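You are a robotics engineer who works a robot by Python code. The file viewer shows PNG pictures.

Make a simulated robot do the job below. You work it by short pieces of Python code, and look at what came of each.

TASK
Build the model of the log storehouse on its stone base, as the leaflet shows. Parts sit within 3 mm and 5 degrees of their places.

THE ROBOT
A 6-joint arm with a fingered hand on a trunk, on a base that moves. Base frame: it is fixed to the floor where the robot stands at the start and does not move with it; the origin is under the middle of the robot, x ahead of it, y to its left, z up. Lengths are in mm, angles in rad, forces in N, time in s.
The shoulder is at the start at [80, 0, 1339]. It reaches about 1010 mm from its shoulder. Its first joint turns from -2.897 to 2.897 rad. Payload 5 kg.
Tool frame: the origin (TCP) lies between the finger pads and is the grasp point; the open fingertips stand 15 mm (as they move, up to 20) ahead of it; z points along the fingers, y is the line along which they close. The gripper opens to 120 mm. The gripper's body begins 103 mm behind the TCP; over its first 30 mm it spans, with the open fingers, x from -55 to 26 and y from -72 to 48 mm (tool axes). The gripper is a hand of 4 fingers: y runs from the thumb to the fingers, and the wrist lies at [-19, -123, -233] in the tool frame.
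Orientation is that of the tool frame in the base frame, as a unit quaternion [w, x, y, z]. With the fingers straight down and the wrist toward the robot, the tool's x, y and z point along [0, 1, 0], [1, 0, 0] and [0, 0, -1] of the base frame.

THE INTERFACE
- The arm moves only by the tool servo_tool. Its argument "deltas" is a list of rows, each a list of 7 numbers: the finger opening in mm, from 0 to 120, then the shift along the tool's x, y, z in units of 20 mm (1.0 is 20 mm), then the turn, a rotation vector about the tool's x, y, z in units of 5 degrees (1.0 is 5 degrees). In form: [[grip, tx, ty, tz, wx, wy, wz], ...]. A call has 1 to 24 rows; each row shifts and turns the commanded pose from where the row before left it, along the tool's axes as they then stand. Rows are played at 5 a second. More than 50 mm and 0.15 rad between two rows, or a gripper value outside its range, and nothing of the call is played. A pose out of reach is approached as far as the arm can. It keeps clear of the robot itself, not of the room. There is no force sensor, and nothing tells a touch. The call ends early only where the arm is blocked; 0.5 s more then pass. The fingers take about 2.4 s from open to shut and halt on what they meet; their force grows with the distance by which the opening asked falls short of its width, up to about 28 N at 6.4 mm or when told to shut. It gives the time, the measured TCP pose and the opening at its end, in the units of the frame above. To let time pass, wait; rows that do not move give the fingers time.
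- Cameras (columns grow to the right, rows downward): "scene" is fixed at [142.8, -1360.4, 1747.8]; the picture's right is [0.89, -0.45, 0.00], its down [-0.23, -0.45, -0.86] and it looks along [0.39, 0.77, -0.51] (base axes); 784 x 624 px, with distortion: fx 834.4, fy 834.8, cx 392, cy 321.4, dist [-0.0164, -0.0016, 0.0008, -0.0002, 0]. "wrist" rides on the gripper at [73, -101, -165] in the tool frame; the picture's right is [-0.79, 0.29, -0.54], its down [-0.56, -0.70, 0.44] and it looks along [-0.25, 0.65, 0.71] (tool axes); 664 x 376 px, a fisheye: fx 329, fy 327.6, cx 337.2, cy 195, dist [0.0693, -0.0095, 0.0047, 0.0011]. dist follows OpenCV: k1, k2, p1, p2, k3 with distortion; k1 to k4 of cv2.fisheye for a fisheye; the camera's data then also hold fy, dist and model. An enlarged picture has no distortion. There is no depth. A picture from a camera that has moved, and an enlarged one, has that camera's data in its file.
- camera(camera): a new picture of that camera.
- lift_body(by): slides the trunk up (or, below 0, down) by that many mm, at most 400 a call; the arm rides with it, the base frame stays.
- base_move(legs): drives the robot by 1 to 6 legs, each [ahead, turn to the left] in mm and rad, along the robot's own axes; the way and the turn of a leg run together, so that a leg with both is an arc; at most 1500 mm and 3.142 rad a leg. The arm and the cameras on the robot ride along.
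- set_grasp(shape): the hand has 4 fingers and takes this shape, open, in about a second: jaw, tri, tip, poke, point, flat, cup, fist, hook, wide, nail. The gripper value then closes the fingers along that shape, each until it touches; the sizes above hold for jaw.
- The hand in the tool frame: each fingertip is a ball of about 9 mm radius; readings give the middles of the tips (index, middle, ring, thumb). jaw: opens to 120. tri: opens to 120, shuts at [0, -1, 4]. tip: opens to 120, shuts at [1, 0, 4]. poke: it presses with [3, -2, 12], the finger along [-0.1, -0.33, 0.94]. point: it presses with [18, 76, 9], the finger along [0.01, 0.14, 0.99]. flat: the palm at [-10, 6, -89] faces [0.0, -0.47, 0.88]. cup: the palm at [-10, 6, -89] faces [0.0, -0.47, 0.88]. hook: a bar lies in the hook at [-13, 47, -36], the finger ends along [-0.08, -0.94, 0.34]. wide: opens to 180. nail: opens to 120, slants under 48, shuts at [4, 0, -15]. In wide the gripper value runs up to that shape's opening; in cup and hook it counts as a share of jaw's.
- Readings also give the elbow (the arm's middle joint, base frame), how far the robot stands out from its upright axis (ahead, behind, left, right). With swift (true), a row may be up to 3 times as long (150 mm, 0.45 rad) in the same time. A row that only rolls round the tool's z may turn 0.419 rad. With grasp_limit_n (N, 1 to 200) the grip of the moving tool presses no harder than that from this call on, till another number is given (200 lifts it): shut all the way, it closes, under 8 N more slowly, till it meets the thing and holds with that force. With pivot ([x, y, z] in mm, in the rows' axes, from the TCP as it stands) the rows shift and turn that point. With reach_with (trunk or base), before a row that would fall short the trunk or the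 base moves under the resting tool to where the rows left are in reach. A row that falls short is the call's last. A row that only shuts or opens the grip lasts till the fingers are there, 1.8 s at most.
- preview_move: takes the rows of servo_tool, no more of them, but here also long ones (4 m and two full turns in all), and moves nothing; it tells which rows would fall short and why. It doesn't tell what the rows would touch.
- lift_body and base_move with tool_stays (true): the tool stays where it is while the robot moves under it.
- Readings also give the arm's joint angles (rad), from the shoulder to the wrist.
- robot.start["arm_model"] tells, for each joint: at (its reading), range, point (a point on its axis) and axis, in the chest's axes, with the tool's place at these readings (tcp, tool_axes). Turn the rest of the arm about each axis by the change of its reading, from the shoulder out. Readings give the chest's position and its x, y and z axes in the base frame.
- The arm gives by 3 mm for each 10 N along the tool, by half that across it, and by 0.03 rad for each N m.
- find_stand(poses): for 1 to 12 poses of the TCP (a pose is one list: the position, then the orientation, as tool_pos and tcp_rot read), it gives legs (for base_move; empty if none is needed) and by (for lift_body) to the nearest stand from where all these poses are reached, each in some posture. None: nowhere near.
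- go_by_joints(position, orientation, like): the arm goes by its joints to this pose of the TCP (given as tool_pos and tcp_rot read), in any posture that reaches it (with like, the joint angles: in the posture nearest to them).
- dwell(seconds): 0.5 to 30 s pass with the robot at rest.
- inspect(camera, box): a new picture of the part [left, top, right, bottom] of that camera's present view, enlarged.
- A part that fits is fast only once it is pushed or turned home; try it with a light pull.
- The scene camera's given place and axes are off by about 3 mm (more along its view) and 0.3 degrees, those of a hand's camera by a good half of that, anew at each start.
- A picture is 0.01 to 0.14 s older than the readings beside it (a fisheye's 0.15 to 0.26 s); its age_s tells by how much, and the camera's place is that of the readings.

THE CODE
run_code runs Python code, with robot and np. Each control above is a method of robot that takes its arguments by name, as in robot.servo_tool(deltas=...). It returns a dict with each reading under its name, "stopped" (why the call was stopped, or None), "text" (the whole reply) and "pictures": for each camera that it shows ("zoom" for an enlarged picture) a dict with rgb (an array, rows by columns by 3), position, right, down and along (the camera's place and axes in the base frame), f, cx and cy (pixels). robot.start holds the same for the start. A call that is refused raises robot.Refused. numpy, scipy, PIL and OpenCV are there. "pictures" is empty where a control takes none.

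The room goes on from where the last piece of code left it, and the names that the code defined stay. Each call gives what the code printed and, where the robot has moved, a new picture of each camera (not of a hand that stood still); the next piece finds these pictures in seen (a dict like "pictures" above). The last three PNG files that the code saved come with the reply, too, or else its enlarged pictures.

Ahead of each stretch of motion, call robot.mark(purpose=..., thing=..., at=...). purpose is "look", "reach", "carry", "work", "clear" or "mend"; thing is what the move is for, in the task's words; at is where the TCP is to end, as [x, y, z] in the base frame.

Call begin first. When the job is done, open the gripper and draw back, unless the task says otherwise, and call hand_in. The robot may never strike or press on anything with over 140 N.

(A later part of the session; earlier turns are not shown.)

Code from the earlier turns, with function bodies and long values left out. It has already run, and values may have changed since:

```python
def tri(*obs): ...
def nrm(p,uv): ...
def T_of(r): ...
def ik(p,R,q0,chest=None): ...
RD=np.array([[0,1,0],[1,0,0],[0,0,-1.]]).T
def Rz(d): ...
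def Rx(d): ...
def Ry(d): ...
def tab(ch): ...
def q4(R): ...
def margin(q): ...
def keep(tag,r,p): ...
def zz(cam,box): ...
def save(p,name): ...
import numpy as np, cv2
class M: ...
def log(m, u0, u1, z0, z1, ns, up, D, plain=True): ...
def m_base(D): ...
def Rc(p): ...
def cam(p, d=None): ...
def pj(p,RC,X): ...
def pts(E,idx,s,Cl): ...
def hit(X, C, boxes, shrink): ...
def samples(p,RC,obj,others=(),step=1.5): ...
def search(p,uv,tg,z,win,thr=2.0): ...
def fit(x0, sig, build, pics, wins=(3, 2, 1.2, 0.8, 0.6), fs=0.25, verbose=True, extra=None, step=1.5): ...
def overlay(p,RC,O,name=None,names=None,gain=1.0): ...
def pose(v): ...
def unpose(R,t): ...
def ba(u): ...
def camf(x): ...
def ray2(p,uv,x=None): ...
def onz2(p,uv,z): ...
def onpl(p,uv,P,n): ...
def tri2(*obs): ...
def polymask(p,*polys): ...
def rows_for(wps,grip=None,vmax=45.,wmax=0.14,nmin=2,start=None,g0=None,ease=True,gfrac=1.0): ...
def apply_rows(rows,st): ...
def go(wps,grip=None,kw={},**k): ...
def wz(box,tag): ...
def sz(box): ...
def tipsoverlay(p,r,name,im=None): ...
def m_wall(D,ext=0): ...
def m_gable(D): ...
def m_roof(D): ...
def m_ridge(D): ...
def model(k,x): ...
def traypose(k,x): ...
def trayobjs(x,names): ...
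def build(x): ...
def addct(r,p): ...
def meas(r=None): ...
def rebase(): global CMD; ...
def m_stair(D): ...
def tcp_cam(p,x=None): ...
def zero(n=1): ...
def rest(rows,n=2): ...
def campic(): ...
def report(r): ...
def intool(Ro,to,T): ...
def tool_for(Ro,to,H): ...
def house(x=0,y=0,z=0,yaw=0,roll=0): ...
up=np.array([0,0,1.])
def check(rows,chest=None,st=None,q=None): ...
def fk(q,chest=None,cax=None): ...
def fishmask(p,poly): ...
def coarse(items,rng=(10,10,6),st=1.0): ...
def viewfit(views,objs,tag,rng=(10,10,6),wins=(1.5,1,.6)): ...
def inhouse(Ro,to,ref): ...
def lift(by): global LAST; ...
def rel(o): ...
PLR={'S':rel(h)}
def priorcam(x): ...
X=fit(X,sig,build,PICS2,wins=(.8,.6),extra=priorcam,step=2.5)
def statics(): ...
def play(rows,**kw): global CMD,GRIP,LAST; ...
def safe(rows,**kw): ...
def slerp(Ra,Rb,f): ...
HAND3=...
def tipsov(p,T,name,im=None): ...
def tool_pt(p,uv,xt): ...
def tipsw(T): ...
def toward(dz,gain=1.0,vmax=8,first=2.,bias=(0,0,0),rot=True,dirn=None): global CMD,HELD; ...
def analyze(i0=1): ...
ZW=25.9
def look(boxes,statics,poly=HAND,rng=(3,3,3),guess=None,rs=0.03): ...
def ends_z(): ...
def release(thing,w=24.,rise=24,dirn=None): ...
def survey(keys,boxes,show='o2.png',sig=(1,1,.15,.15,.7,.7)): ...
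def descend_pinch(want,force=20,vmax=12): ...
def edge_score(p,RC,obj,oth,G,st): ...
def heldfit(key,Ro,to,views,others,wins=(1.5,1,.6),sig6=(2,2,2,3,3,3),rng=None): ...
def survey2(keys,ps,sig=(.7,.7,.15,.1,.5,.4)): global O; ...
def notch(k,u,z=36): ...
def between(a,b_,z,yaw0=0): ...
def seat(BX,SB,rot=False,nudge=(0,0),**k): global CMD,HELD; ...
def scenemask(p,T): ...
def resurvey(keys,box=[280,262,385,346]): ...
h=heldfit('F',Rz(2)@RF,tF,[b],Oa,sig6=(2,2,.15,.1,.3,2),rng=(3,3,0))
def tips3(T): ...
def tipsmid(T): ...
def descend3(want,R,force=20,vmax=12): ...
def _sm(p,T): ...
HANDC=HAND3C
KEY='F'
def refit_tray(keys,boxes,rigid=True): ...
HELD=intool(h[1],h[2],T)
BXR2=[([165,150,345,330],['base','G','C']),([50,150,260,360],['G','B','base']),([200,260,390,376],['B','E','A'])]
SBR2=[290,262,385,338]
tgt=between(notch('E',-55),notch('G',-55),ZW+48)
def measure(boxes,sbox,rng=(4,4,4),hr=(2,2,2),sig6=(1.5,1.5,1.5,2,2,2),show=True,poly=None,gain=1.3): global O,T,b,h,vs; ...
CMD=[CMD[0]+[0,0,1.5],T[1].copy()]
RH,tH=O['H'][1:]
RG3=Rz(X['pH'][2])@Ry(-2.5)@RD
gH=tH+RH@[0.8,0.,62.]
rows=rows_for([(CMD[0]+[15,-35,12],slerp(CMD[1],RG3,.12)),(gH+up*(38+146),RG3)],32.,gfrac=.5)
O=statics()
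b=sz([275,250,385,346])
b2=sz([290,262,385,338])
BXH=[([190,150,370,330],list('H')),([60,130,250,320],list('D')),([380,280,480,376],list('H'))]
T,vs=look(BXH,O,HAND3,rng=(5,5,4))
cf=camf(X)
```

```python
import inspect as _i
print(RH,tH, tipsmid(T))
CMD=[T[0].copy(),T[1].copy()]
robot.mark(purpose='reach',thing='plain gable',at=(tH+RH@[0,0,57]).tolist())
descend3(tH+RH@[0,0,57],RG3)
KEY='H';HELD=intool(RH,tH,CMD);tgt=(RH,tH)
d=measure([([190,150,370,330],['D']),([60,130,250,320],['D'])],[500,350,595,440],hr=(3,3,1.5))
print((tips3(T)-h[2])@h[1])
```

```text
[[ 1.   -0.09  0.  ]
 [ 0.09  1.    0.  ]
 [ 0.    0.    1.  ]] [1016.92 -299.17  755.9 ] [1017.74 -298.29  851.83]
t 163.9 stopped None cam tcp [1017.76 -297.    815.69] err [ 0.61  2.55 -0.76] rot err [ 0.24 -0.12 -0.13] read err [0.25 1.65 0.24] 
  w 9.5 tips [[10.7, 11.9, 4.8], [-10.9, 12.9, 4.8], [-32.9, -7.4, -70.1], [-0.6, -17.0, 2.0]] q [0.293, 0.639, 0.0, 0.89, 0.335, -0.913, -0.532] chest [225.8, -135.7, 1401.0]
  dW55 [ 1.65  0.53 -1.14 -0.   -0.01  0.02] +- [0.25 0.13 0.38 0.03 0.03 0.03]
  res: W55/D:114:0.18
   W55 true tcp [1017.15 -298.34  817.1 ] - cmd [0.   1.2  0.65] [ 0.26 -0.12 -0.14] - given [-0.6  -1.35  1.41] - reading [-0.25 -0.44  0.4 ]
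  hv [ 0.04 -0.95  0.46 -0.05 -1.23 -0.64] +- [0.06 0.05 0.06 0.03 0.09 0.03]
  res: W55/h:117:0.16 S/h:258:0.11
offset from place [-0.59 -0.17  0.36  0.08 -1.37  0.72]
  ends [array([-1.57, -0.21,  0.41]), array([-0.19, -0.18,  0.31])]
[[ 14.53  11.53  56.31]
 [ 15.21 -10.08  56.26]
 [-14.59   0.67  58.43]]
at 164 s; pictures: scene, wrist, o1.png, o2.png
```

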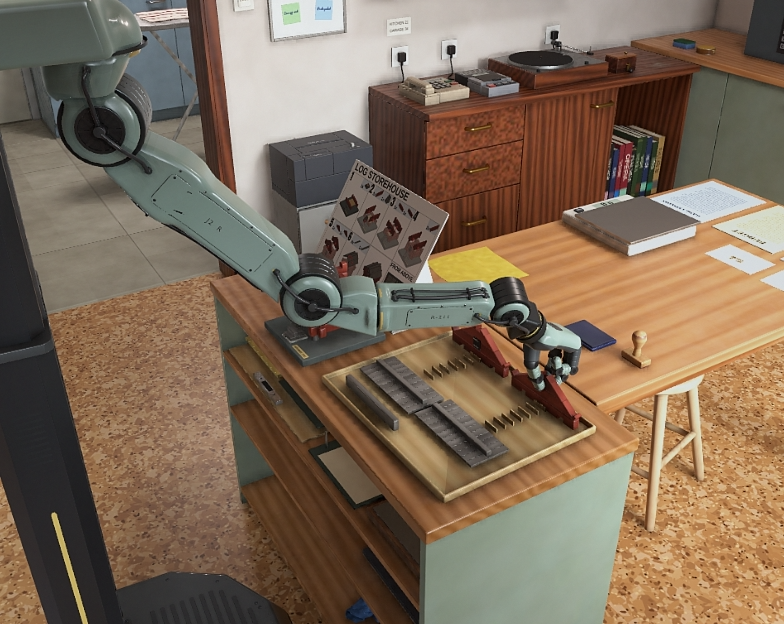

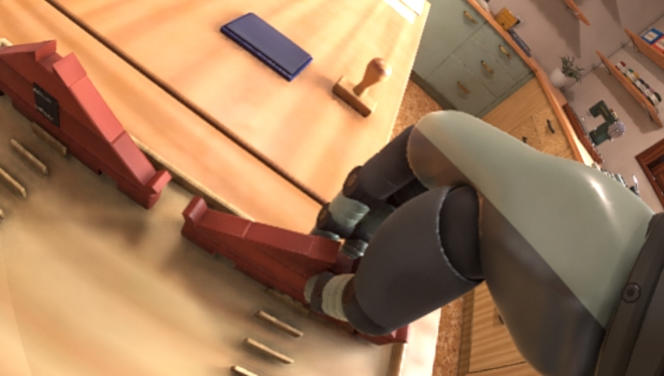

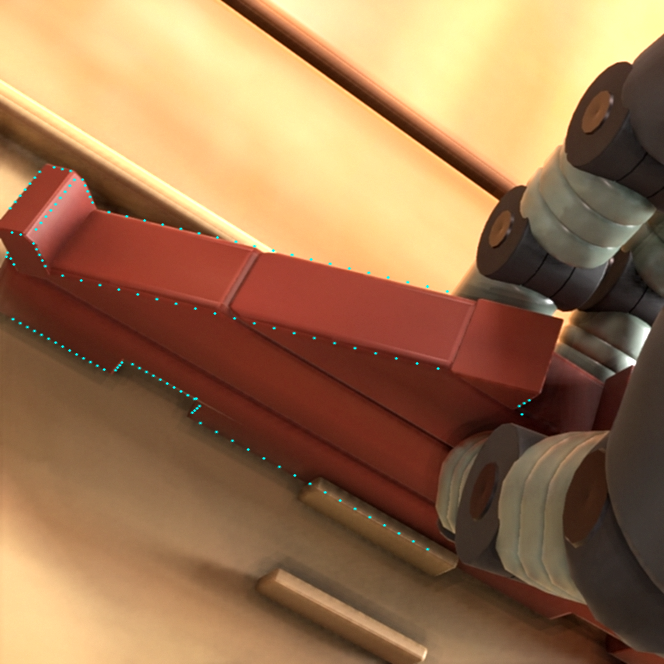

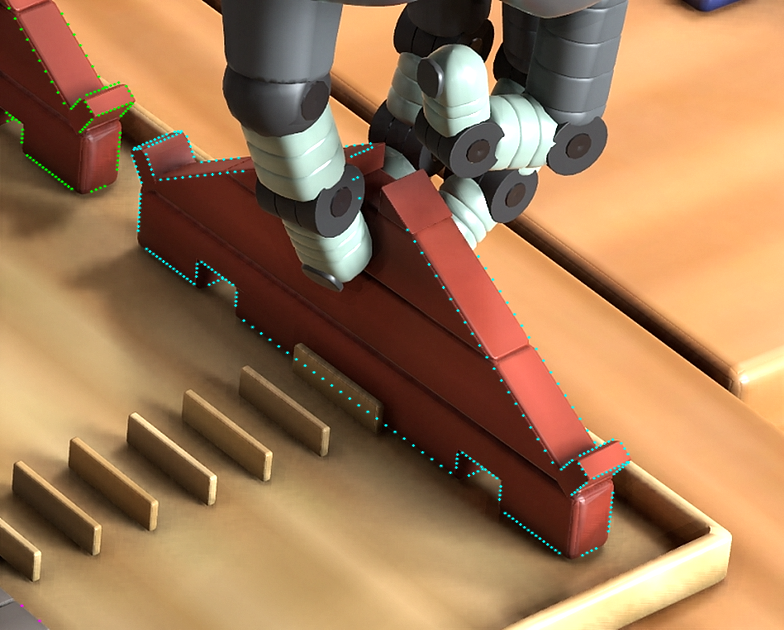

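```python
CMD=[T[0].copy(),T[1].copy()];HELD=intool(h[1],h[2],T)
tgt=between(notch('B',-55),notch('F',-55),ZW+72);print('target',rel(('x',)+tuple(tgt)))
Tq=tool_for(tgt[0],tgt[1],HELD);print(Tq[0])
robot.mark(purpose='carry',thing='plain gable',at=Tq[0].tolist())
r1=rows_for([(CMD[0]+up*22,CMD[1])],vmax=11,ease=False)
s=apply_rows(r1,CMD)
zt=Tq[0][2]
p1=np.r_[CMD[0][:2]+[-15,15],CMD[0][2]+85];p2=np.r_[CMD[0][:2]*.65+Tq[0][:2]*.35,zt+48];p3=np.r_[Tq[0][:2]+[8,-35],zt+45]
r2=rows_for([(p1,CMD[1]),(p2,slerp(CMD[1],Tq[1],.5)),(p3,Tq[1]),(Tq[0]+up*30,Tq[1])],start=s,vmax=45)
safe(rest(r1+r2))
BXG=[([190,150,370,330],['B','G','F','base']),([90,190,280,376],['B','G','base']),([220,240,400,376],['G','F','base'])]
SBG=[315,232,405,312]
d=measure(BXG,SBG,rng=(5,5,4),hr=(2,2,2))
```

```text
target (array([[ 1.  ,  0.01,  0.  ],
       [-0.01,  1.  ,  0.  ],
       [ 0.  ,  0.  ,  1.  ]]), array([54.24, -0.66, 97.9 ]))
[811.02 170.94 926.5 ]
19 rows, margins [0.52, 0.57, 0.68, 0.84, 0.76, 0.68, 0.61, 0.55, 0.52, 0.5, 0.48, 0.46, 0.44, 0.42, 0.4, 0.42, 0.44, 0.44, 0.44]
t 167.8 stopped None cam tcp [811.12 172.2  954.15] err [ 0.09  1.26 -2.35] rot err [-0.17  0.28 -0.04] read err [-0.42 -0.94 -3.1 ] 
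  w 8.5 tips [[11.4, 11.1, 5.5], [-11.6, 13.2, 3.6], [-33.8, -5.0, -77.8], [-1.0, -16.8, 3.2]] q [-0.667, 0.328, 0.0, 1.833, -0.344, -1.585, 0.475] chest [225.7, -135.5, 1401.0]
  dW56 [ 2.72  1.39  0.73  0.   -0.02  0.04] +- [0.14 0.13 0.14 0.03 0.03 0.02]
  res: W56/B:34:0.07 W56/G:59:0.11 W56/F:9:0.25 W56/base:17:0.66 W56/B:62:0.09 W56/G:54:0.21 W56/base:50:0.53 W56/G:32:0.10 W56/F:25:0.15 W56/base:27:0.64
   W56 true tcp [811.56 169.19 954.44] - cmd [ 0.54 -1.76 -2.06] [-0.13  0.28 -0.06] - given [ 0.44 -3.01  0.29] - reading [ 0.96 -0.81  1.04]
  hv [-0.18 -0.58  0.03 -0.49 -0.12 -0.81] +- [0.05 0.05 0.04 0.03 0.07 0.02]
  res: W56/h:114:0.21 S/h:257:0.11
offset from place [-0.62 -2.18 28.23 -0.6   0.22  2.13]
  ends [array([-2.62, -2.08, 27.66]), array([ 1.48, -2.03, 28.8 ])]
at 168 s; pictures: scene, wrist, o1.png, o2.png
```

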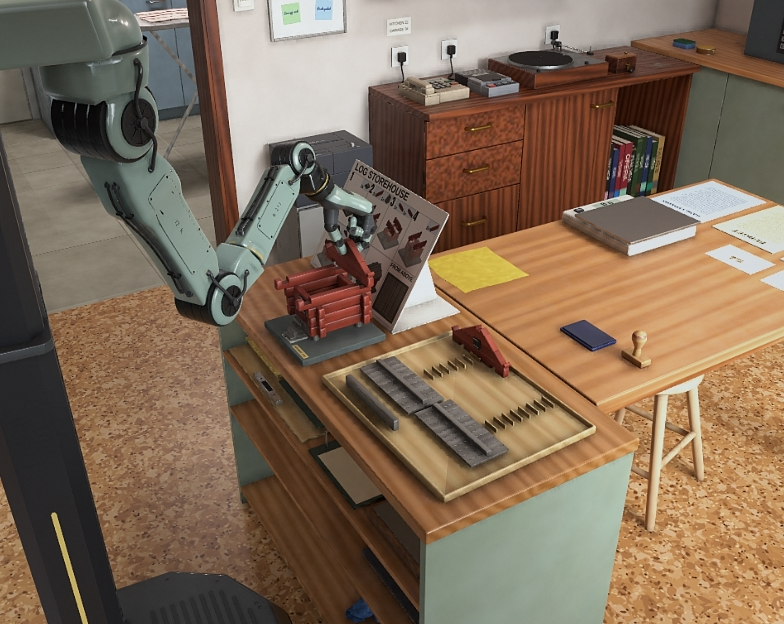

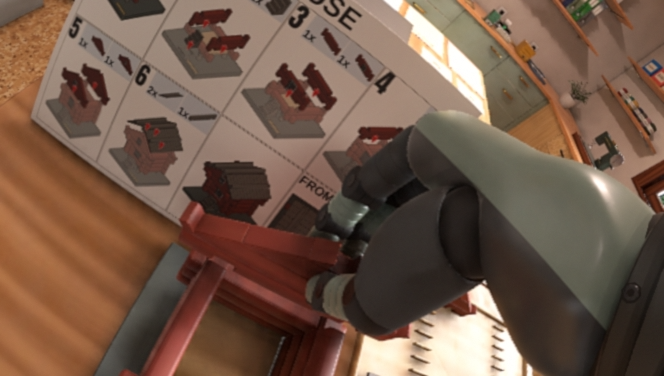

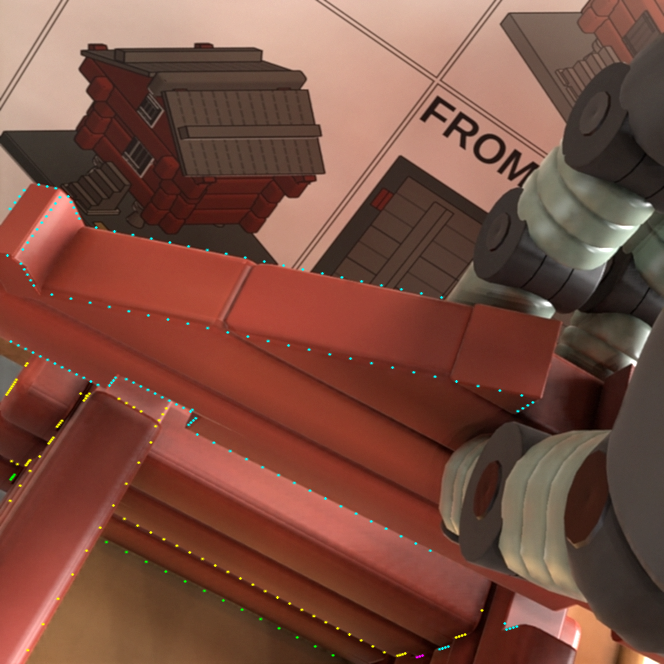

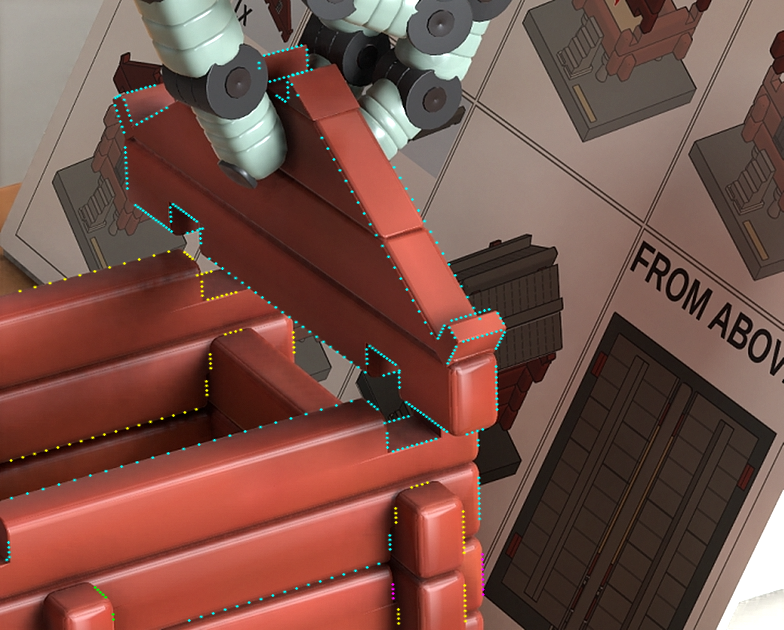

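```python
resurvey(['B','F'])
tgt=between(notch('B',-55),notch('F',-55),ZW+72);print('target',rel(('x',)+tuple(tgt)))
toward(15.5,vmax=6,first=3)
d=measure(BXG,SBG,rng=(2,2,3),hr=None,sig6=(1,1,1.5,1,2,1.5))
```

```text
B at [-0.38 55.02 74.03] angles [89.11  0.29  0.03]
  F at [ -1.03 -54.83  74.42] angles [89.63 -0.51 -0.03]
target (array([[ 1.  ,  0.01,  0.  ],
       [-0.01,  1.  ,  0.  ],
       [ 0.  ,  0.  ,  1.  ]]), array([54.3 , -0.58, 97.9 ]))
t 168.9 stopped None cam tcp [809.95 172.49 941.52] err [-1.97  1.76 -0.21] rot err [ 0.04 -0.18  0.18] read err [-2.12  1.17  1.47] 
  w 8.5 tips [[11.4, 11.1, 5.5], [-11.6, 13.2, 3.6], [-33.8, -5.0, -77.8], [-1.0, -16.8, 3.2]] q [-0.674, 0.314, 0.0, 1.815, -0.358, -1.555, 0.525] chest [225.7, -135.5, 1401.0]
  dW57 [ 2.48 -1.45 -1.08  0.   -0.   -0.  ] +- [0.13 0.13 0.15 0.02 0.02 0.02]
  res: W57/B:29:0.05 W57/G:46:0.04 W57/F:5:0.20 W57/base:23:0.26 W57/B:52:0.08 W57/G:43:0.26 W57/base:53:0.16 W57/G:26:0.11 W57/F:20:0.12 W57/base:28:0.57
   W57 true tcp [810.94 171.62 944.29] - cmd [-0.98  0.89  2.56] [ 0.04 -0.18  0.19] - given [ 1.   -0.87  2.77] - reading [ 1.14 -0.28  1.09]
  hv [ 0.74 -0.3  -1.33  0.13  0.13  0.15] +- [0.05 0.05 0.04 0.03 0.07 0.02]
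  res: W57/h:114:0.13 S/h:231:0.09
offset from place [ 0.01  0.63 16.71  0.16 -0.07  0.33]
  ends [array([-0.33,  0.6 , 16.87]), array([ 0.31,  0.6 , 16.56])]
at 169 s; pictures: scene, wrist, o1.png, o2.png
```

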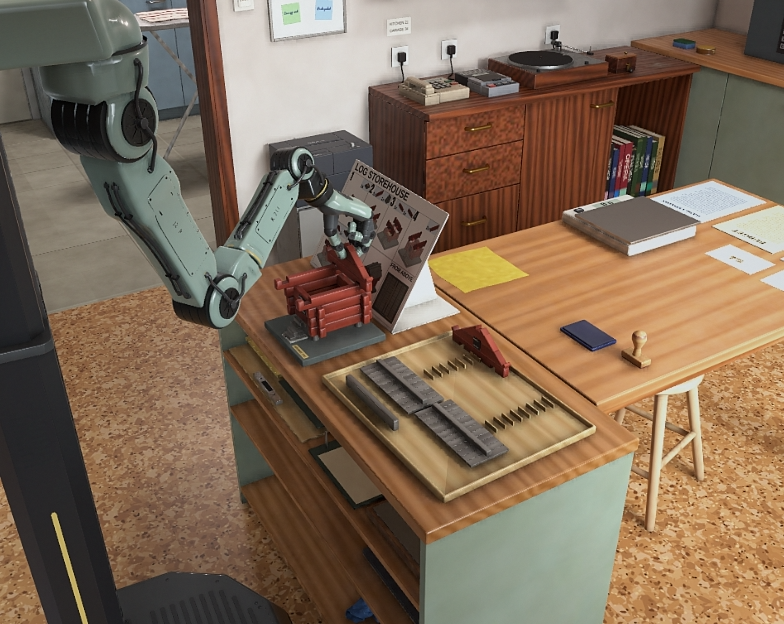

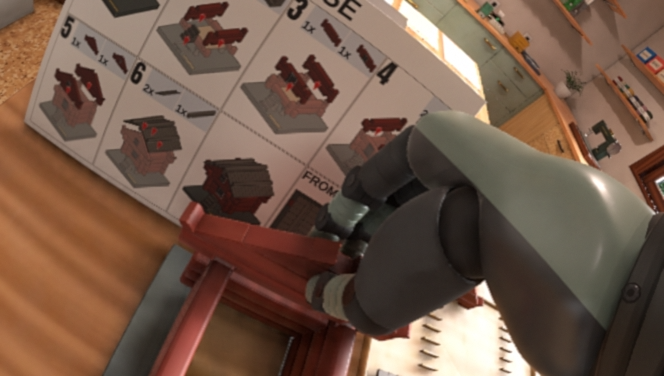

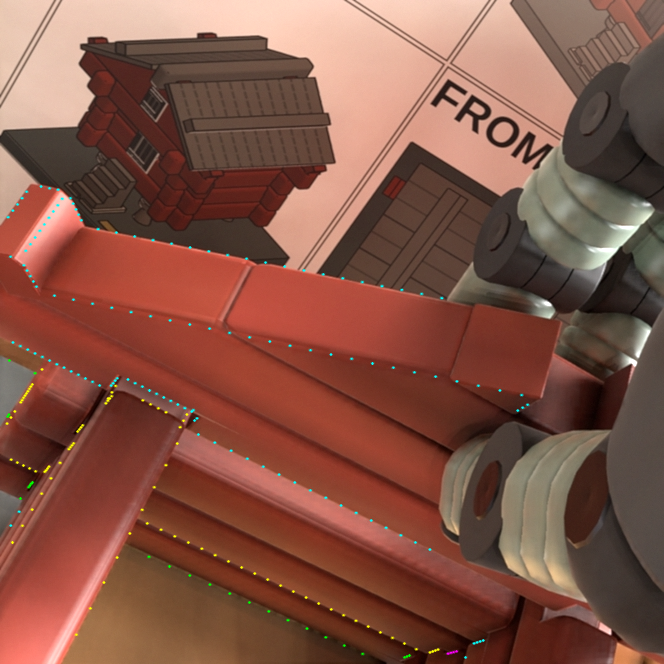

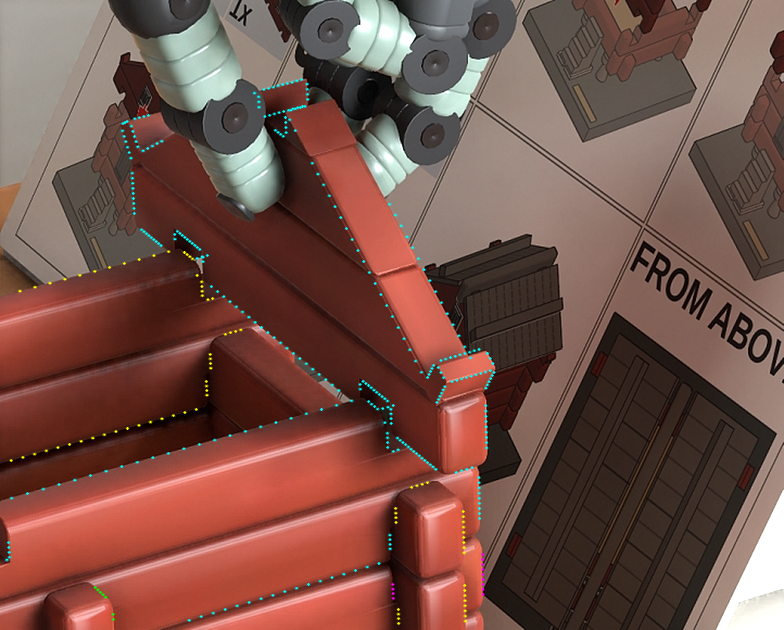

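```python
d=seat(BXG,SBG)
```

```text
t 170.2 stopped None cam tcp [808.95 171.87 934.53] err [-2.03  0.88 -1.84] rot err [0.1  0.04 0.09] read err [-1.19  1.11 -1.17] 
  w 8.8 tips [[11.4, 11.1, 5.5], [-11.6, 13.2, 3.6], [-33.8, -5.0, -77.8], [0.6, -15.8, 2.6]] q [-0.675, 0.304, 0.0, 1.805, -0.36, -1.536, 0.532] chest [225.8, -135.5, 1401.0]
  dW58 [ 2.15 -0.68  0.69  0.02 -0.02  0.06] +- [0.13 0.14 0.14 0.03 0.03 0.02]
  res: W58/B:26:0.09 W58/G:52:0.06 W58/F:5:0.15 W58/base:18:0.43 W58/B:48:0.11 W58/G:41:0.11 W58/base:37:0.47 W58/G:26:0.06 W58/F:21:0.03 W58/base:27:0.50
   W58 true tcp [810.55 170.55 935.48] - cmd [-0.44 -0.44 -0.9 ] [0.16 0.02 0.08] - given [ 1.6  -1.32  0.94] - reading [ 0.75 -1.55  0.28]
  hv [-0.29 -0.54  1.45 -0.91 -0.52 -0.55] +- [0.05 0.05 0.05 0.03 0.07 0.02]
  res: W58/h:97:0.17 S/h:192:0.14
offset from place [-0.81 -0.75  9.35 -0.62 -0.5  -0.14]
  ends [array([-0.78, -0.63,  8.75]), array([-1.05, -0.62,  9.94])]
t 171.5 stopped None cam tcp [811.23 173.3  926.09] err [-0.05  1.94  0.86] rot err [-0.06 -0.07 -0.12] read err [-0.09  2.64  0.37] 
  w 8.9 tips [[11.4, 11.1, 5.5], [-11.6, 13.2, 3.6], [-33.8, -5.0, -77.8], [0.6, -15.8, 2.6]] q [-0.674, 0.3, 0.0, 1.782, -0.36, -1.511, 0.543] chest [225.4, -135.8, 1401.1]
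  dW59 [ 1.79  0.42 -0.69  0.04 -0.01  0.01] +- [0.12 0.12 0.13 0.03 0.02 0.02]
  res: W59/B:33:0.13 W59/G:45:0.10 W59/F:5:0.10 W59/base:29:0.19 W59/B:53:0.14 W59/G:34:0.29 W59/base:45:0.09 W59/G:26:0.15 W59/F:20:0.15 W59/base:27:0.51
   W59 true tcp [811.13 171.91 927.37] - cmd [-0.16  0.55  2.14] [-0.04 -0.1  -0.1 ] - given [-0.11 -1.39  1.28] - reading [-0.07 -2.09  1.77]
  hv [ 0.21  0.43 -0.91  0.53  0.73 -0.11] +- [0.06 0.05 0.06 0.04 0.08 0.02]
  res: W59/h:98:0.13 S/h:179:0.13
offset from place [ 0.22  0.93  0.32 -0.09  0.09 -0.35]
  ends [array([0.57, 0.94, 0.24]), array([-0.1 ,  0.95,  0.41])]
at 172 s; pictures: scene, wrist, o1.png, o2.png
```

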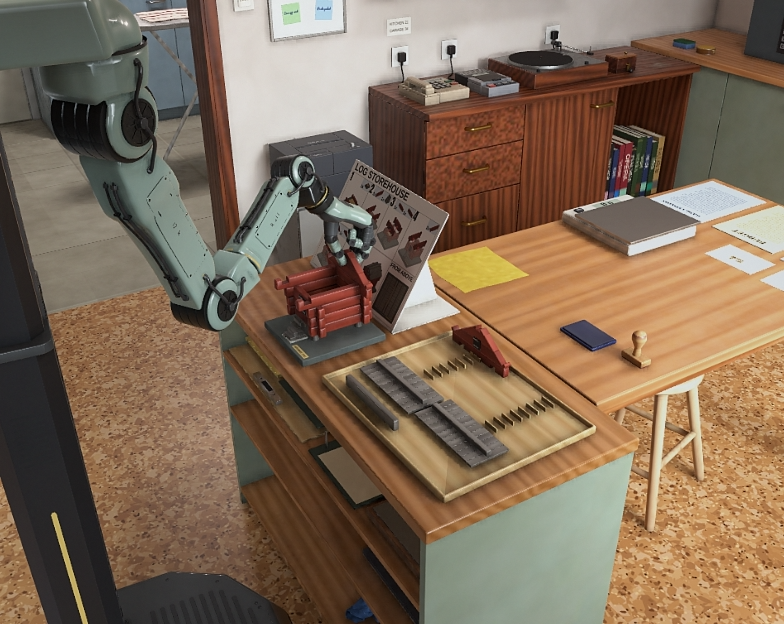

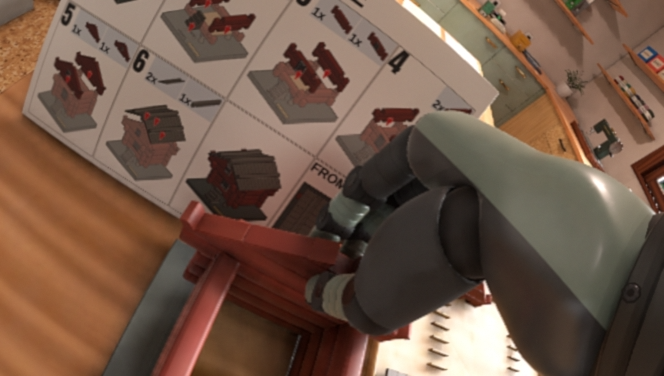

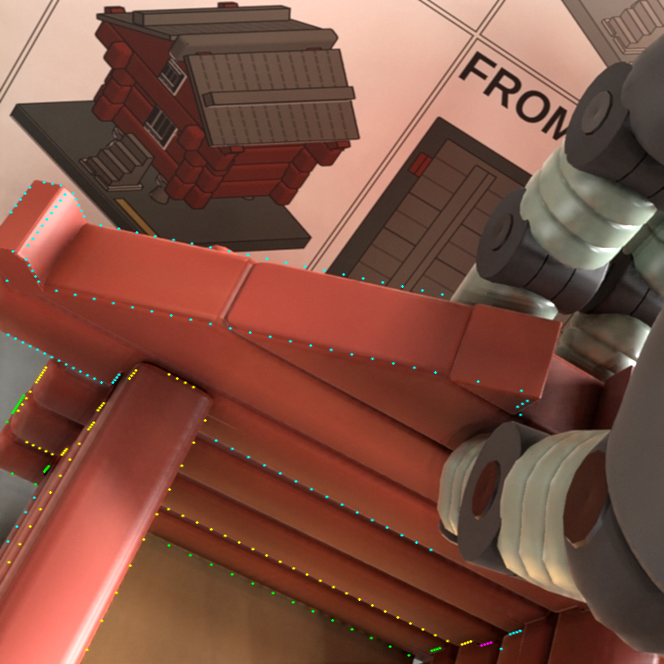

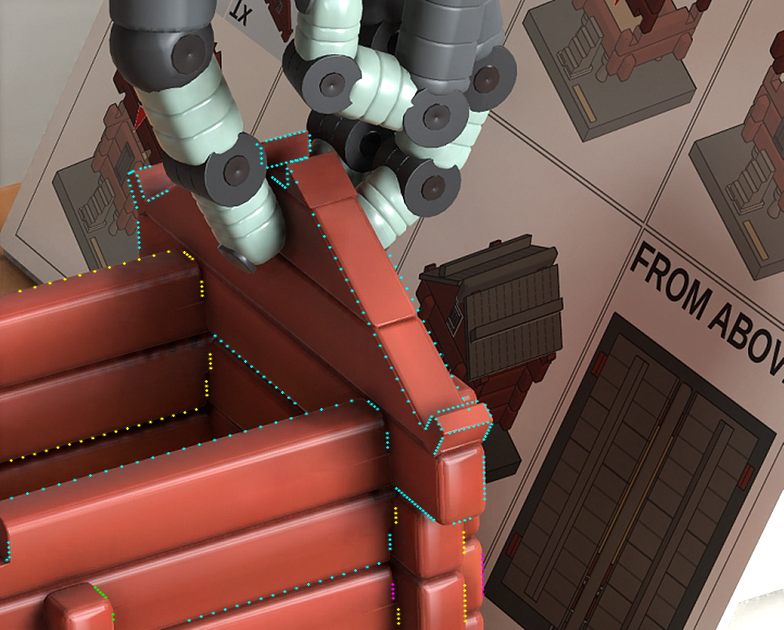

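```python
PLR['H']=rel(h);O=statics()
_,RDg,tDg=O['D'];print(tDg,np.degrees(np.arctan2(RDg[1,0],RDg[0,0])))
CMD=[T[0].copy(),T[1].copy()]
play(release('plain gable',w=26.,rise=30))
RG3=RDg@Ry(-2.5)@RD
hov=tDg+RDg@[0,0,99]+RDg@[1,0,0]
robot.mark(purpose='reach',thing='hatch gable',at=(tDg+RDg@[0,0,60]).tolist())
z0=CMD[0][2]
rows=rows_for([(CMD[0]+[0,-12,22],CMD[1]),(np.r_[CMD[0][:2]*.5+hov[:2]*.5,z0+12],slerp(CMD[1],RG3,.5)),(hov+[-6,8,35],RG3),(hov,RG3)],grip=32.,vmax=45)
safe(rest(rows))
T,vs=look([([190,150,370,330],['D']),([90,200,280,376],['D','tray'] if 'tray' in O else ['D'])],O,HAND3,rng=(5,5,4))
overlay(vs[0],camf(X)(vs[0]),O,'o1.png',gain=1.3)
print((tips3(T)-tDg)@RDg, (tipsmid(T)-tDg)@RDg)
```

```text
[996.87 -90.11 755.9 ] 5.410335980646089
t 173.8 stopped None cam tcp [808.48 172.97 954.42] err [-2.65  1.06 -2.95] rot err [-0.08  0.1  -0.07] read err [-0.53  1.49 -2.17] 
  w 27.7 tips [[11.1, 21.3, 3.9], [-11.9, 21.6, 3.7], [-31.5, -7.8, -65.2], [-0.5, -23.2, 3.1]] q [-0.674, 0.328, 0.0, 1.834, -0.36, -1.587, 0.513] chest [225.7, -135.5, 1401.0]
13 rows, margins [0.38, 0.41, 0.44, 0.48, 0.53, 0.6, 0.68, 0.76, 0.84, 0.92, 0.89, 0.89, 0.89]
t 176.7 stopped None cam tcp [997.28 -89.41 851.39] err [-0.59  0.6  -3.5 ] rot err [-0.51  0.17  0.02] read err [-1.57  0.11 -4.3 ] 
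  w 32.8 tips [[10.9, 24.3, 5.5], [-10.7, 25.4, 4.1], [-31.5, -7.8, -65.2], [0.2, -25.4, 2.8]] q [-0.059, 0.473, 0.0, 1.283, 0.04, -1.073, -0.073] chest [225.7, -135.6, 1401.0]
  dW60 [ 1.74  0.89  0.55 -0.01  0.   -0.02] +- [0.12 0.12 0.16 0.03 0.03 0.02]
  res: W60/D:138:0.13 W60/D:130:0.26
   W60 true tcp [997.69 -91.44 851.58] - cmd [-0.18 -1.43 -3.32] [-0.53  0.18  0.03] - given [ 0.41 -2.03  0.19] - reading [ 1.39 -1.54  0.98]
[[ 25.18   9.47  91.05]
 [ 26.23 -12.12  92.69]
 [-24.59  -1.25  91.88]] [ 0.56 -1.29 91.87]
at 177 s; pictures: scene, wrist, o1.png
```

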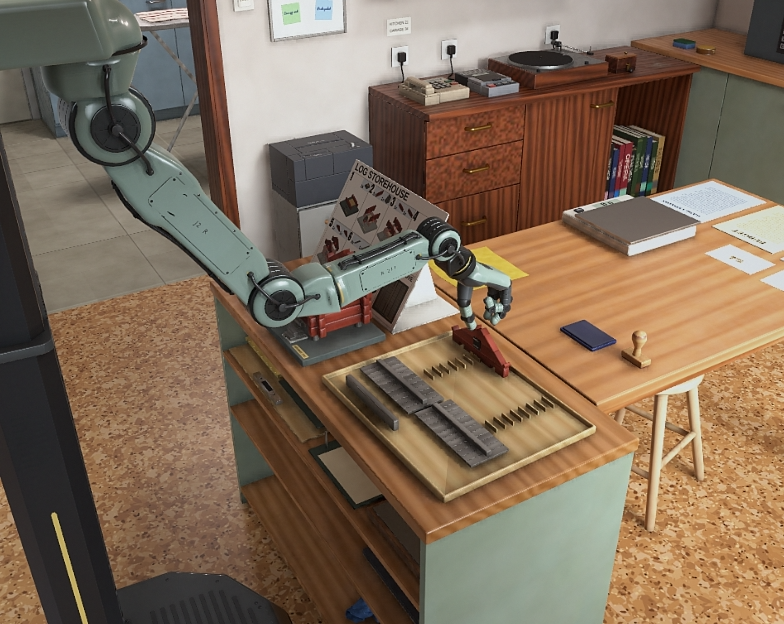

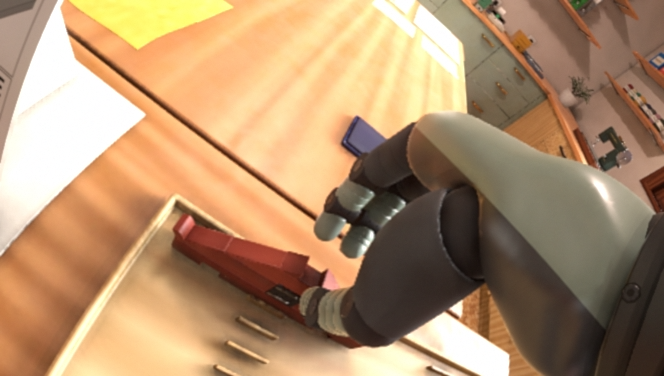

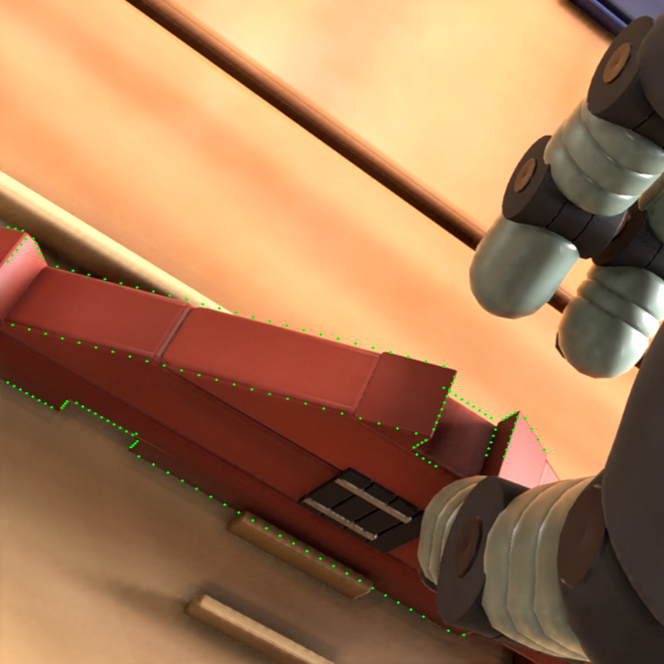

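```python
CMD=[T[0].copy(),T[1].copy()]
descend3(tDg+RDg@[0,0,57.5],RG3)
KEY='D';HELD=intool(RDg,tDg,CMD);tgt=(RDg,tDg)
print(list(O))
b=sz([440,305,530,390])
p=wz([190,150,370,330],'tmp')
print(tipsmid(CMD))
```

```text
t 179.9 stopped None cam tcp [995.02 -88.26 818.65] err [-1.98  1.98  1.44] rot err [ 0.18 -0.02  0.03] read err [-1.    2.84  0.5 ] 
  w 12.3 tips [[10.8, 14.6, 4.7], [-10.6, 14.9, 4.2], [-32.0, -7.8, -73.0], [0.2, -15.0, 3.0]] q [-0.056, 0.466, 0.0, 1.19, 0.056, -0.972, -0.08] chest [225.8, -135.7, 1401.0]
['base', 'A', 'B', 'C', 'E', 'F', 'G', 'S', 'D', 'H', '1', '2', 'Q']
[997.02 -90.09 813.48]
at 180 s; pictures: scene, wrist, 588_zoom.png, 589_zoom.png
```

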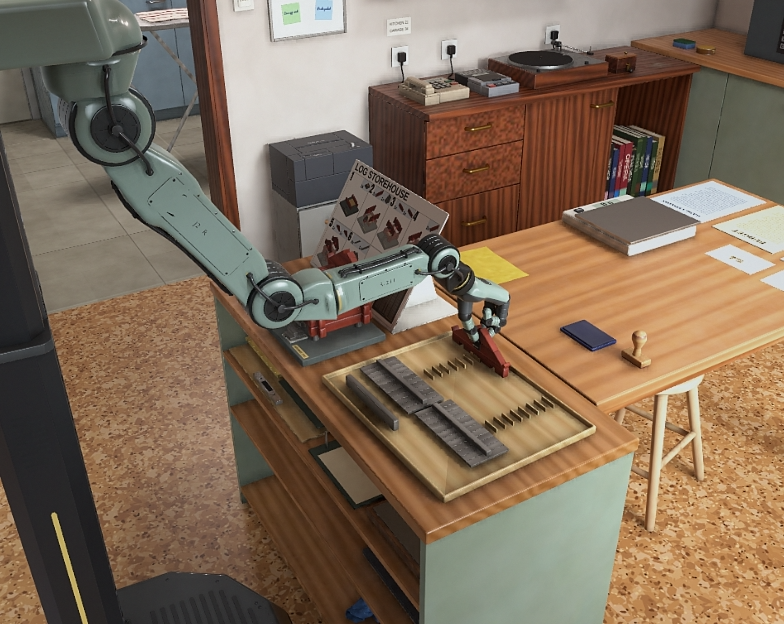

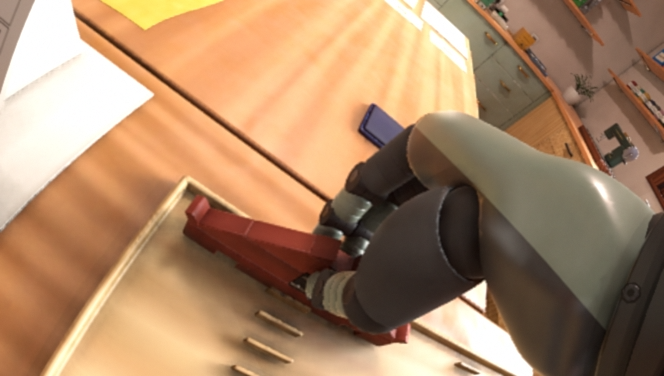

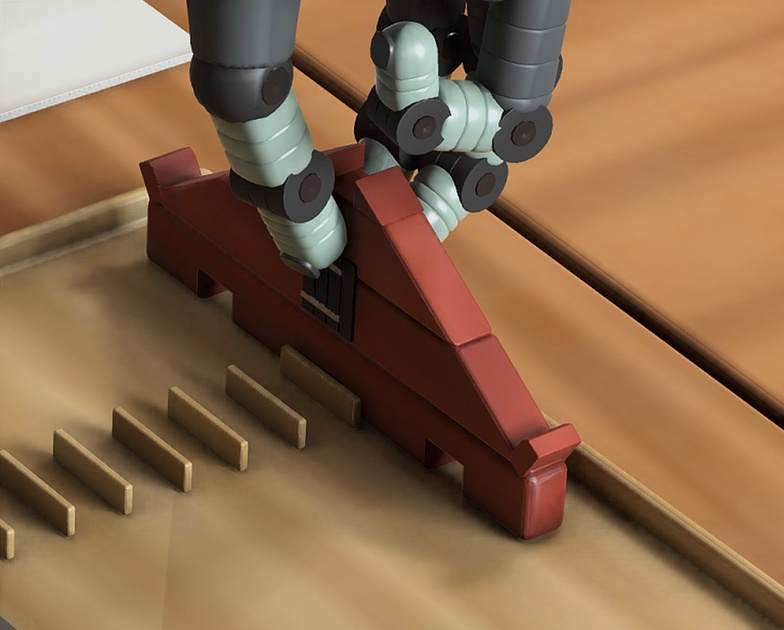

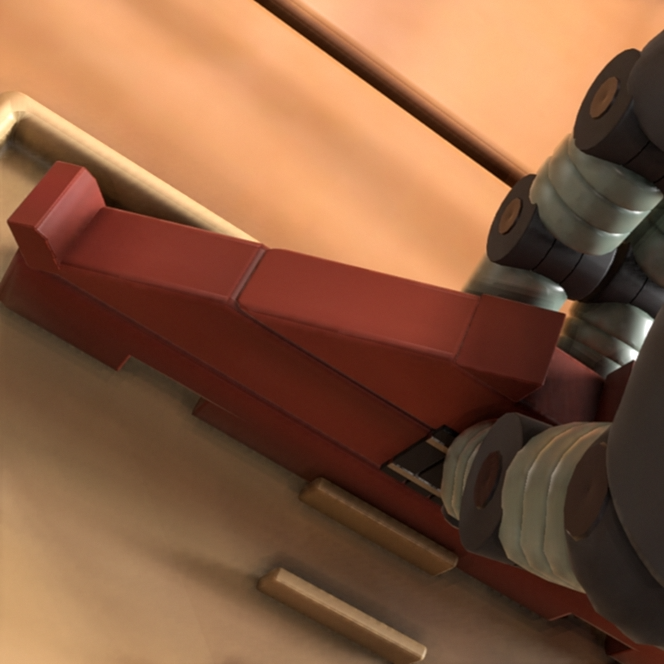

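```python
T,vs=look([([190,150,370,330],['D'])],O,HANDC,rng=(4,4,4))
CMD=[T[0].copy(),T[1].copy()];HELD=intool(RDg,tDg,T)
print((tips3(T)-tDg)@RDg)
tgt=between(notch('B',80),notch('F',80),ZW+72);print('target',rel(('x',)+tuple(tgt)))
Tq=tool_for(tgt[0],tgt[1],HELD);print(Tq[0])
robot.mark(purpose='carry',thing='hatch gable',at=Tq[0].tolist())
r1=rows_for([(CMD[0]+up*22,CMD[1])],vmax=11,ease=False)
s=apply_rows(r1,CMD);zt=Tq[0][2]
p1=np.r_[CMD[0][:2]+[-25,0],CMD[0][2]+75];p2=np.r_[760,-50,zt+45];p2b=np.r_[700,20,zt+50];p3=np.r_[Tq[0][:2]+[3,-30],zt+46]
r2=rows_for([(p1,CMD[1]),(p2,slerp(CMD[1],Tq[1],.6)),(p2b,Tq[1]),(p3,Tq[1]),(Tq[0]+up*31,Tq[1])],start=s,vmax=45)
safe(rest(r1+r2))
BXD=[([190,150,370,330],['B','H','F','E','G','base']),([190,60,370,240],['B','H']),([90,190,280,376],['B','E','base'])]
SBD=[262,245,357,328]
d=measure(BXD,SBD,rng=(5,5,4),hr=(2,2,2))
```

```text
dW61 [ 0.13 -0.85  2.25  0.    0.01  0.  ] +- [0.16 0.12 0.27 0.03 0.03 0.03]
  res: W61/D:130:0.22
   W61 true tcp [997.18 -88.25 817.58] - cmd [0.19 1.99 0.38] [ 0.18 -0.02  0.02] - given [ 2.17  0.01 -1.06] - reading [ 1.18 -0.85 -0.12]
[[ 15.27  12.64  57.67]
 [ 15.56  -8.77  58.12]
 [-14.37   2.02  58.03]]
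target (array([[ 1.  ,  0.01,  0.  ],
       [-0.01,  1.  ,  0.  ],
       [ 0.  ,  0.  ,  1.  ]]), array([-80.69,   0.9 ,  97.9 ]))
[674.46 162.4  927.38]
18 rows, margins [0.82, 0.85, 0.92, 0.79, 0.7, 0.61, 0.54, 0.46, 0.34, 0.26, 0.22, 0.22, 0.26, 0.27, 0.29, 0.3, 0.3, 0.3]
t 183.6 stopped None cam tcp [674.06 162.21 961.01] err [-0.4  -0.19  2.63] rot err [ 0.02 -0.09 -0.04] read err [-0.26 -1.6   2.52] 
  w 12.2 tips [[10.8, 13.9, 5.6], [-10.6, 14.9, 4.2], [-33.7, -4.9, -77.9], [0.2, -15.0, 3.0]] q [-0.876, 0.086, 0.0, 2.185, -0.463, -1.721, 0.574] chest [225.6, -135.7, 1401.0]
  dW62 [ 1.09 -0.07  1.62 -0.07 -0.    0.04] +- [0.12 0.12 0.09 0.02 0.02 0.01]
  res: W62/B:91:0.26 W62/H:55:0.07 W62/F:26:0.26 W62/E:34:0.58 W62/G:48:0.18 W62/base:81:0.16 W62/B:42:0.17 W62/H:149:0.18 W62/B:71:0.44 W62/E:25:0.63 W62/base:173:0.14
   W62 true tcp [675.39 160.99 960.43] - cmd [ 0.93 -1.41  2.04] [ 0.03 -0.04 -0.11] - given [ 1.33 -1.23 -0.58] - reading [ 1.19  0.19 -0.47]
  hv [-0.19 -0.63  0.41 -0.4   0.5   0.13] +- [0.05 0.04 0.06 0.04 0.06 0.03]
  res: W62/h:131:0.15 S/h:239:0.20
offset from place [ 0.14 -1.77 32.95 -0.33  0.49  0.02]
  ends [array([ 0.22, -1.7 , 32.63]), array([ 0.26, -1.7 , 33.27])]
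at 184 s; pictures: scene, wrist, o1.png, o2.png
```

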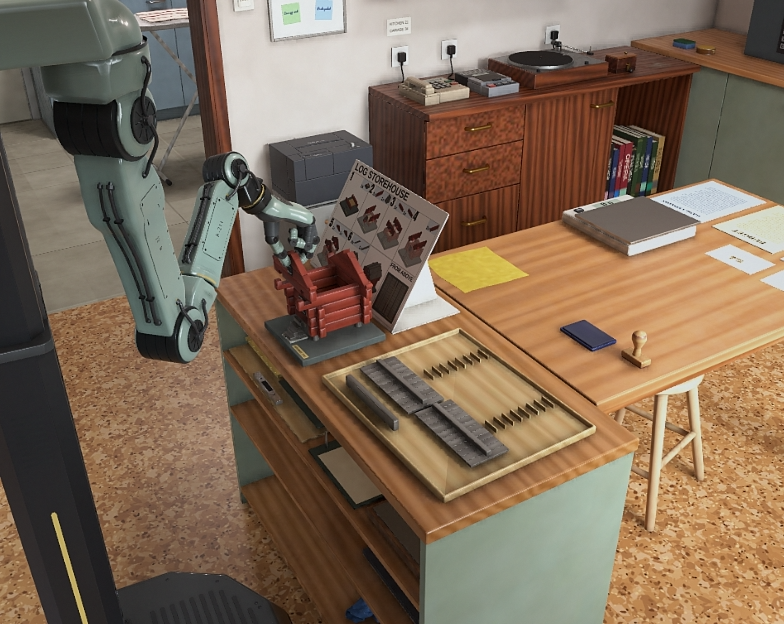

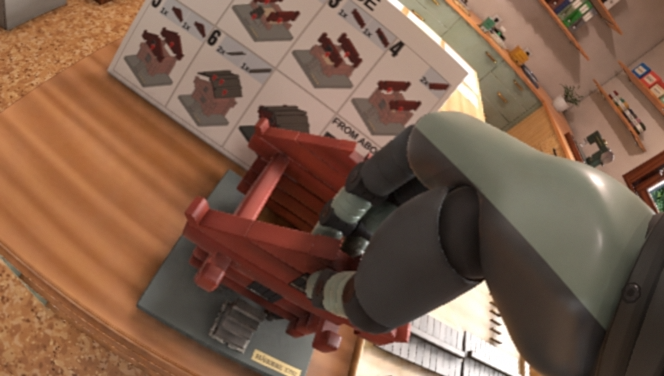

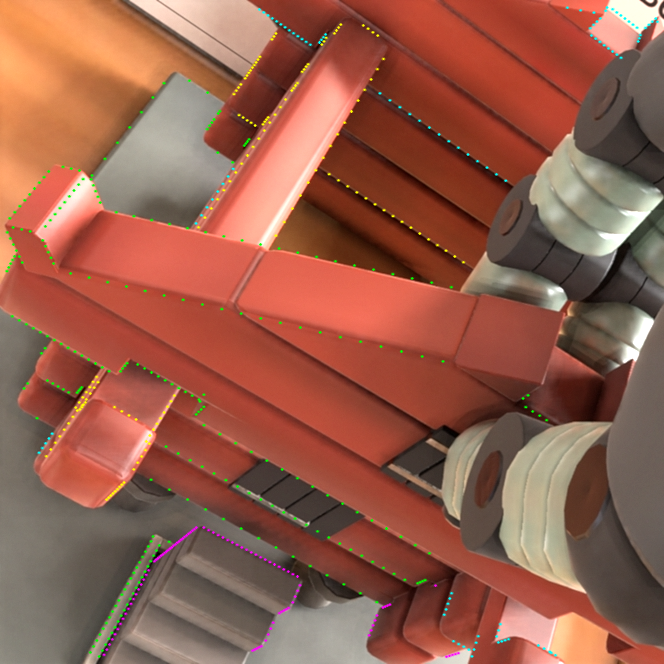

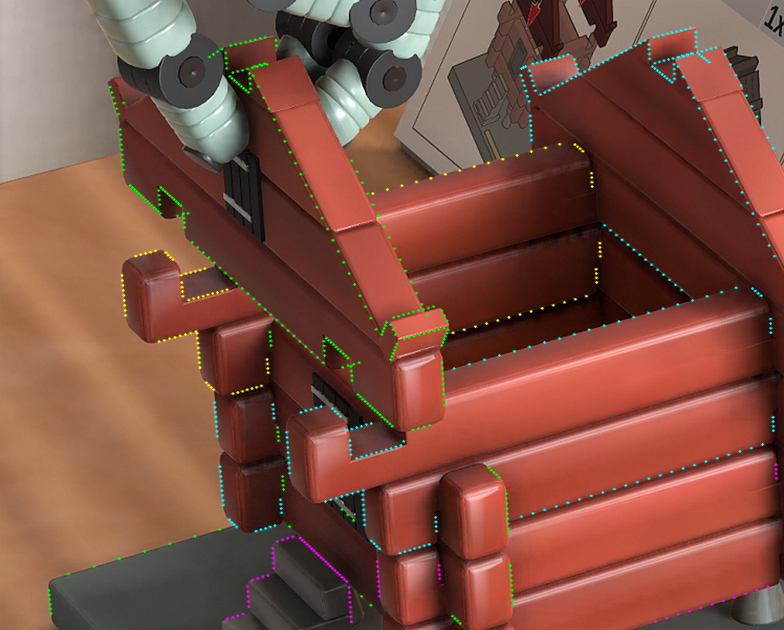

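```python
resurvey(['B','F','H'],box=[270,245,385,337])
tgt=between(notch('B',80),notch('F',80),ZW+72);print('target',rel(('x',)+tuple(tgt)),notch('B',80),notch('F',80))
toward(15.5,vmax=6,first=4)
d=measure(BXD,SBD,rng=(2,2,3),hr=None,sig6=(1,1,1.5,1,2,1.5))
```

```text
B at [-0.34 55.87 73.97] angles [89.51 -0.71  0.04]
  F at [ -0.92 -54.6   74.23] angles [89.54 -0.64 -0.09]
  H at [54.62  0.42 98.16] angles [-0.63  0.11 -0.04]
target (array([[ 1.  ,  0.01,  0.  ],
       [-0.01,  1.  ,  0.  ],
       [ 0.  ,  0.  ,  1.  ]]), array([-80.65,   0.88,  97.9 ])) [-80.32  56.11 110.02] [-80.98 -54.35 110.1 ]
t 185.3 stopped None cam tcp [673.41 163.6  942.16] err [-1.25  1.27 -0.83] rot err [0.12 0.33 0.07] read err [-1.96  1.37 -1.09] 
  w 11.5 tips [[10.8, 13.9, 5.6], [-10.6, 14.9, 4.2], [-33.7, -4.9, -77.9], [0.2, -15.0, 3.0]] q [-0.878, 0.056, 0.0, 2.157, -0.457, -1.663, 0.607] chest [225.8, -135.6, 1401.0]
  dW63 [ 2.22  0.11  0.8   0.03 -0.03  0.03] +- [0.11 0.11 0.09 0.02 0.02 0.01]
  res: W63/B:73:0.06 W63/H:24:0.11 W63/F:8:0.19 W63/E:25:0.63 W63/G:36:0.19 W63/base:87:0.22 W63/B:48:0.08 W63/H:139:0.16 W63/B:52:0.11 W63/E:17:0.65 W63/base:146:0.19
   W63 true tcp [674.65 161.81 942.74] - cmd [-0.01 -0.52 -0.25] [0.16 0.32 0.08] - given [ 1.24 -1.79  0.58] - reading [ 1.95 -1.89  0.84]
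  hv [ 0.3  -0.1   0.12 -0.15 -0.34 -0.01] +- [0.05 0.04 0.06 0.04 0.07 0.03]
  res: W63/h:131:0.09 S/h:216:0.13
offset from place [-0.08 -0.45 15.36  0.01 -0.02  0.07]
  ends [array([-0.15, -0.45, 15.37]), array([-0.02, -0.45, 15.35])]
at 185 s; pictures: scene, wrist, o1.png, o2.png
```

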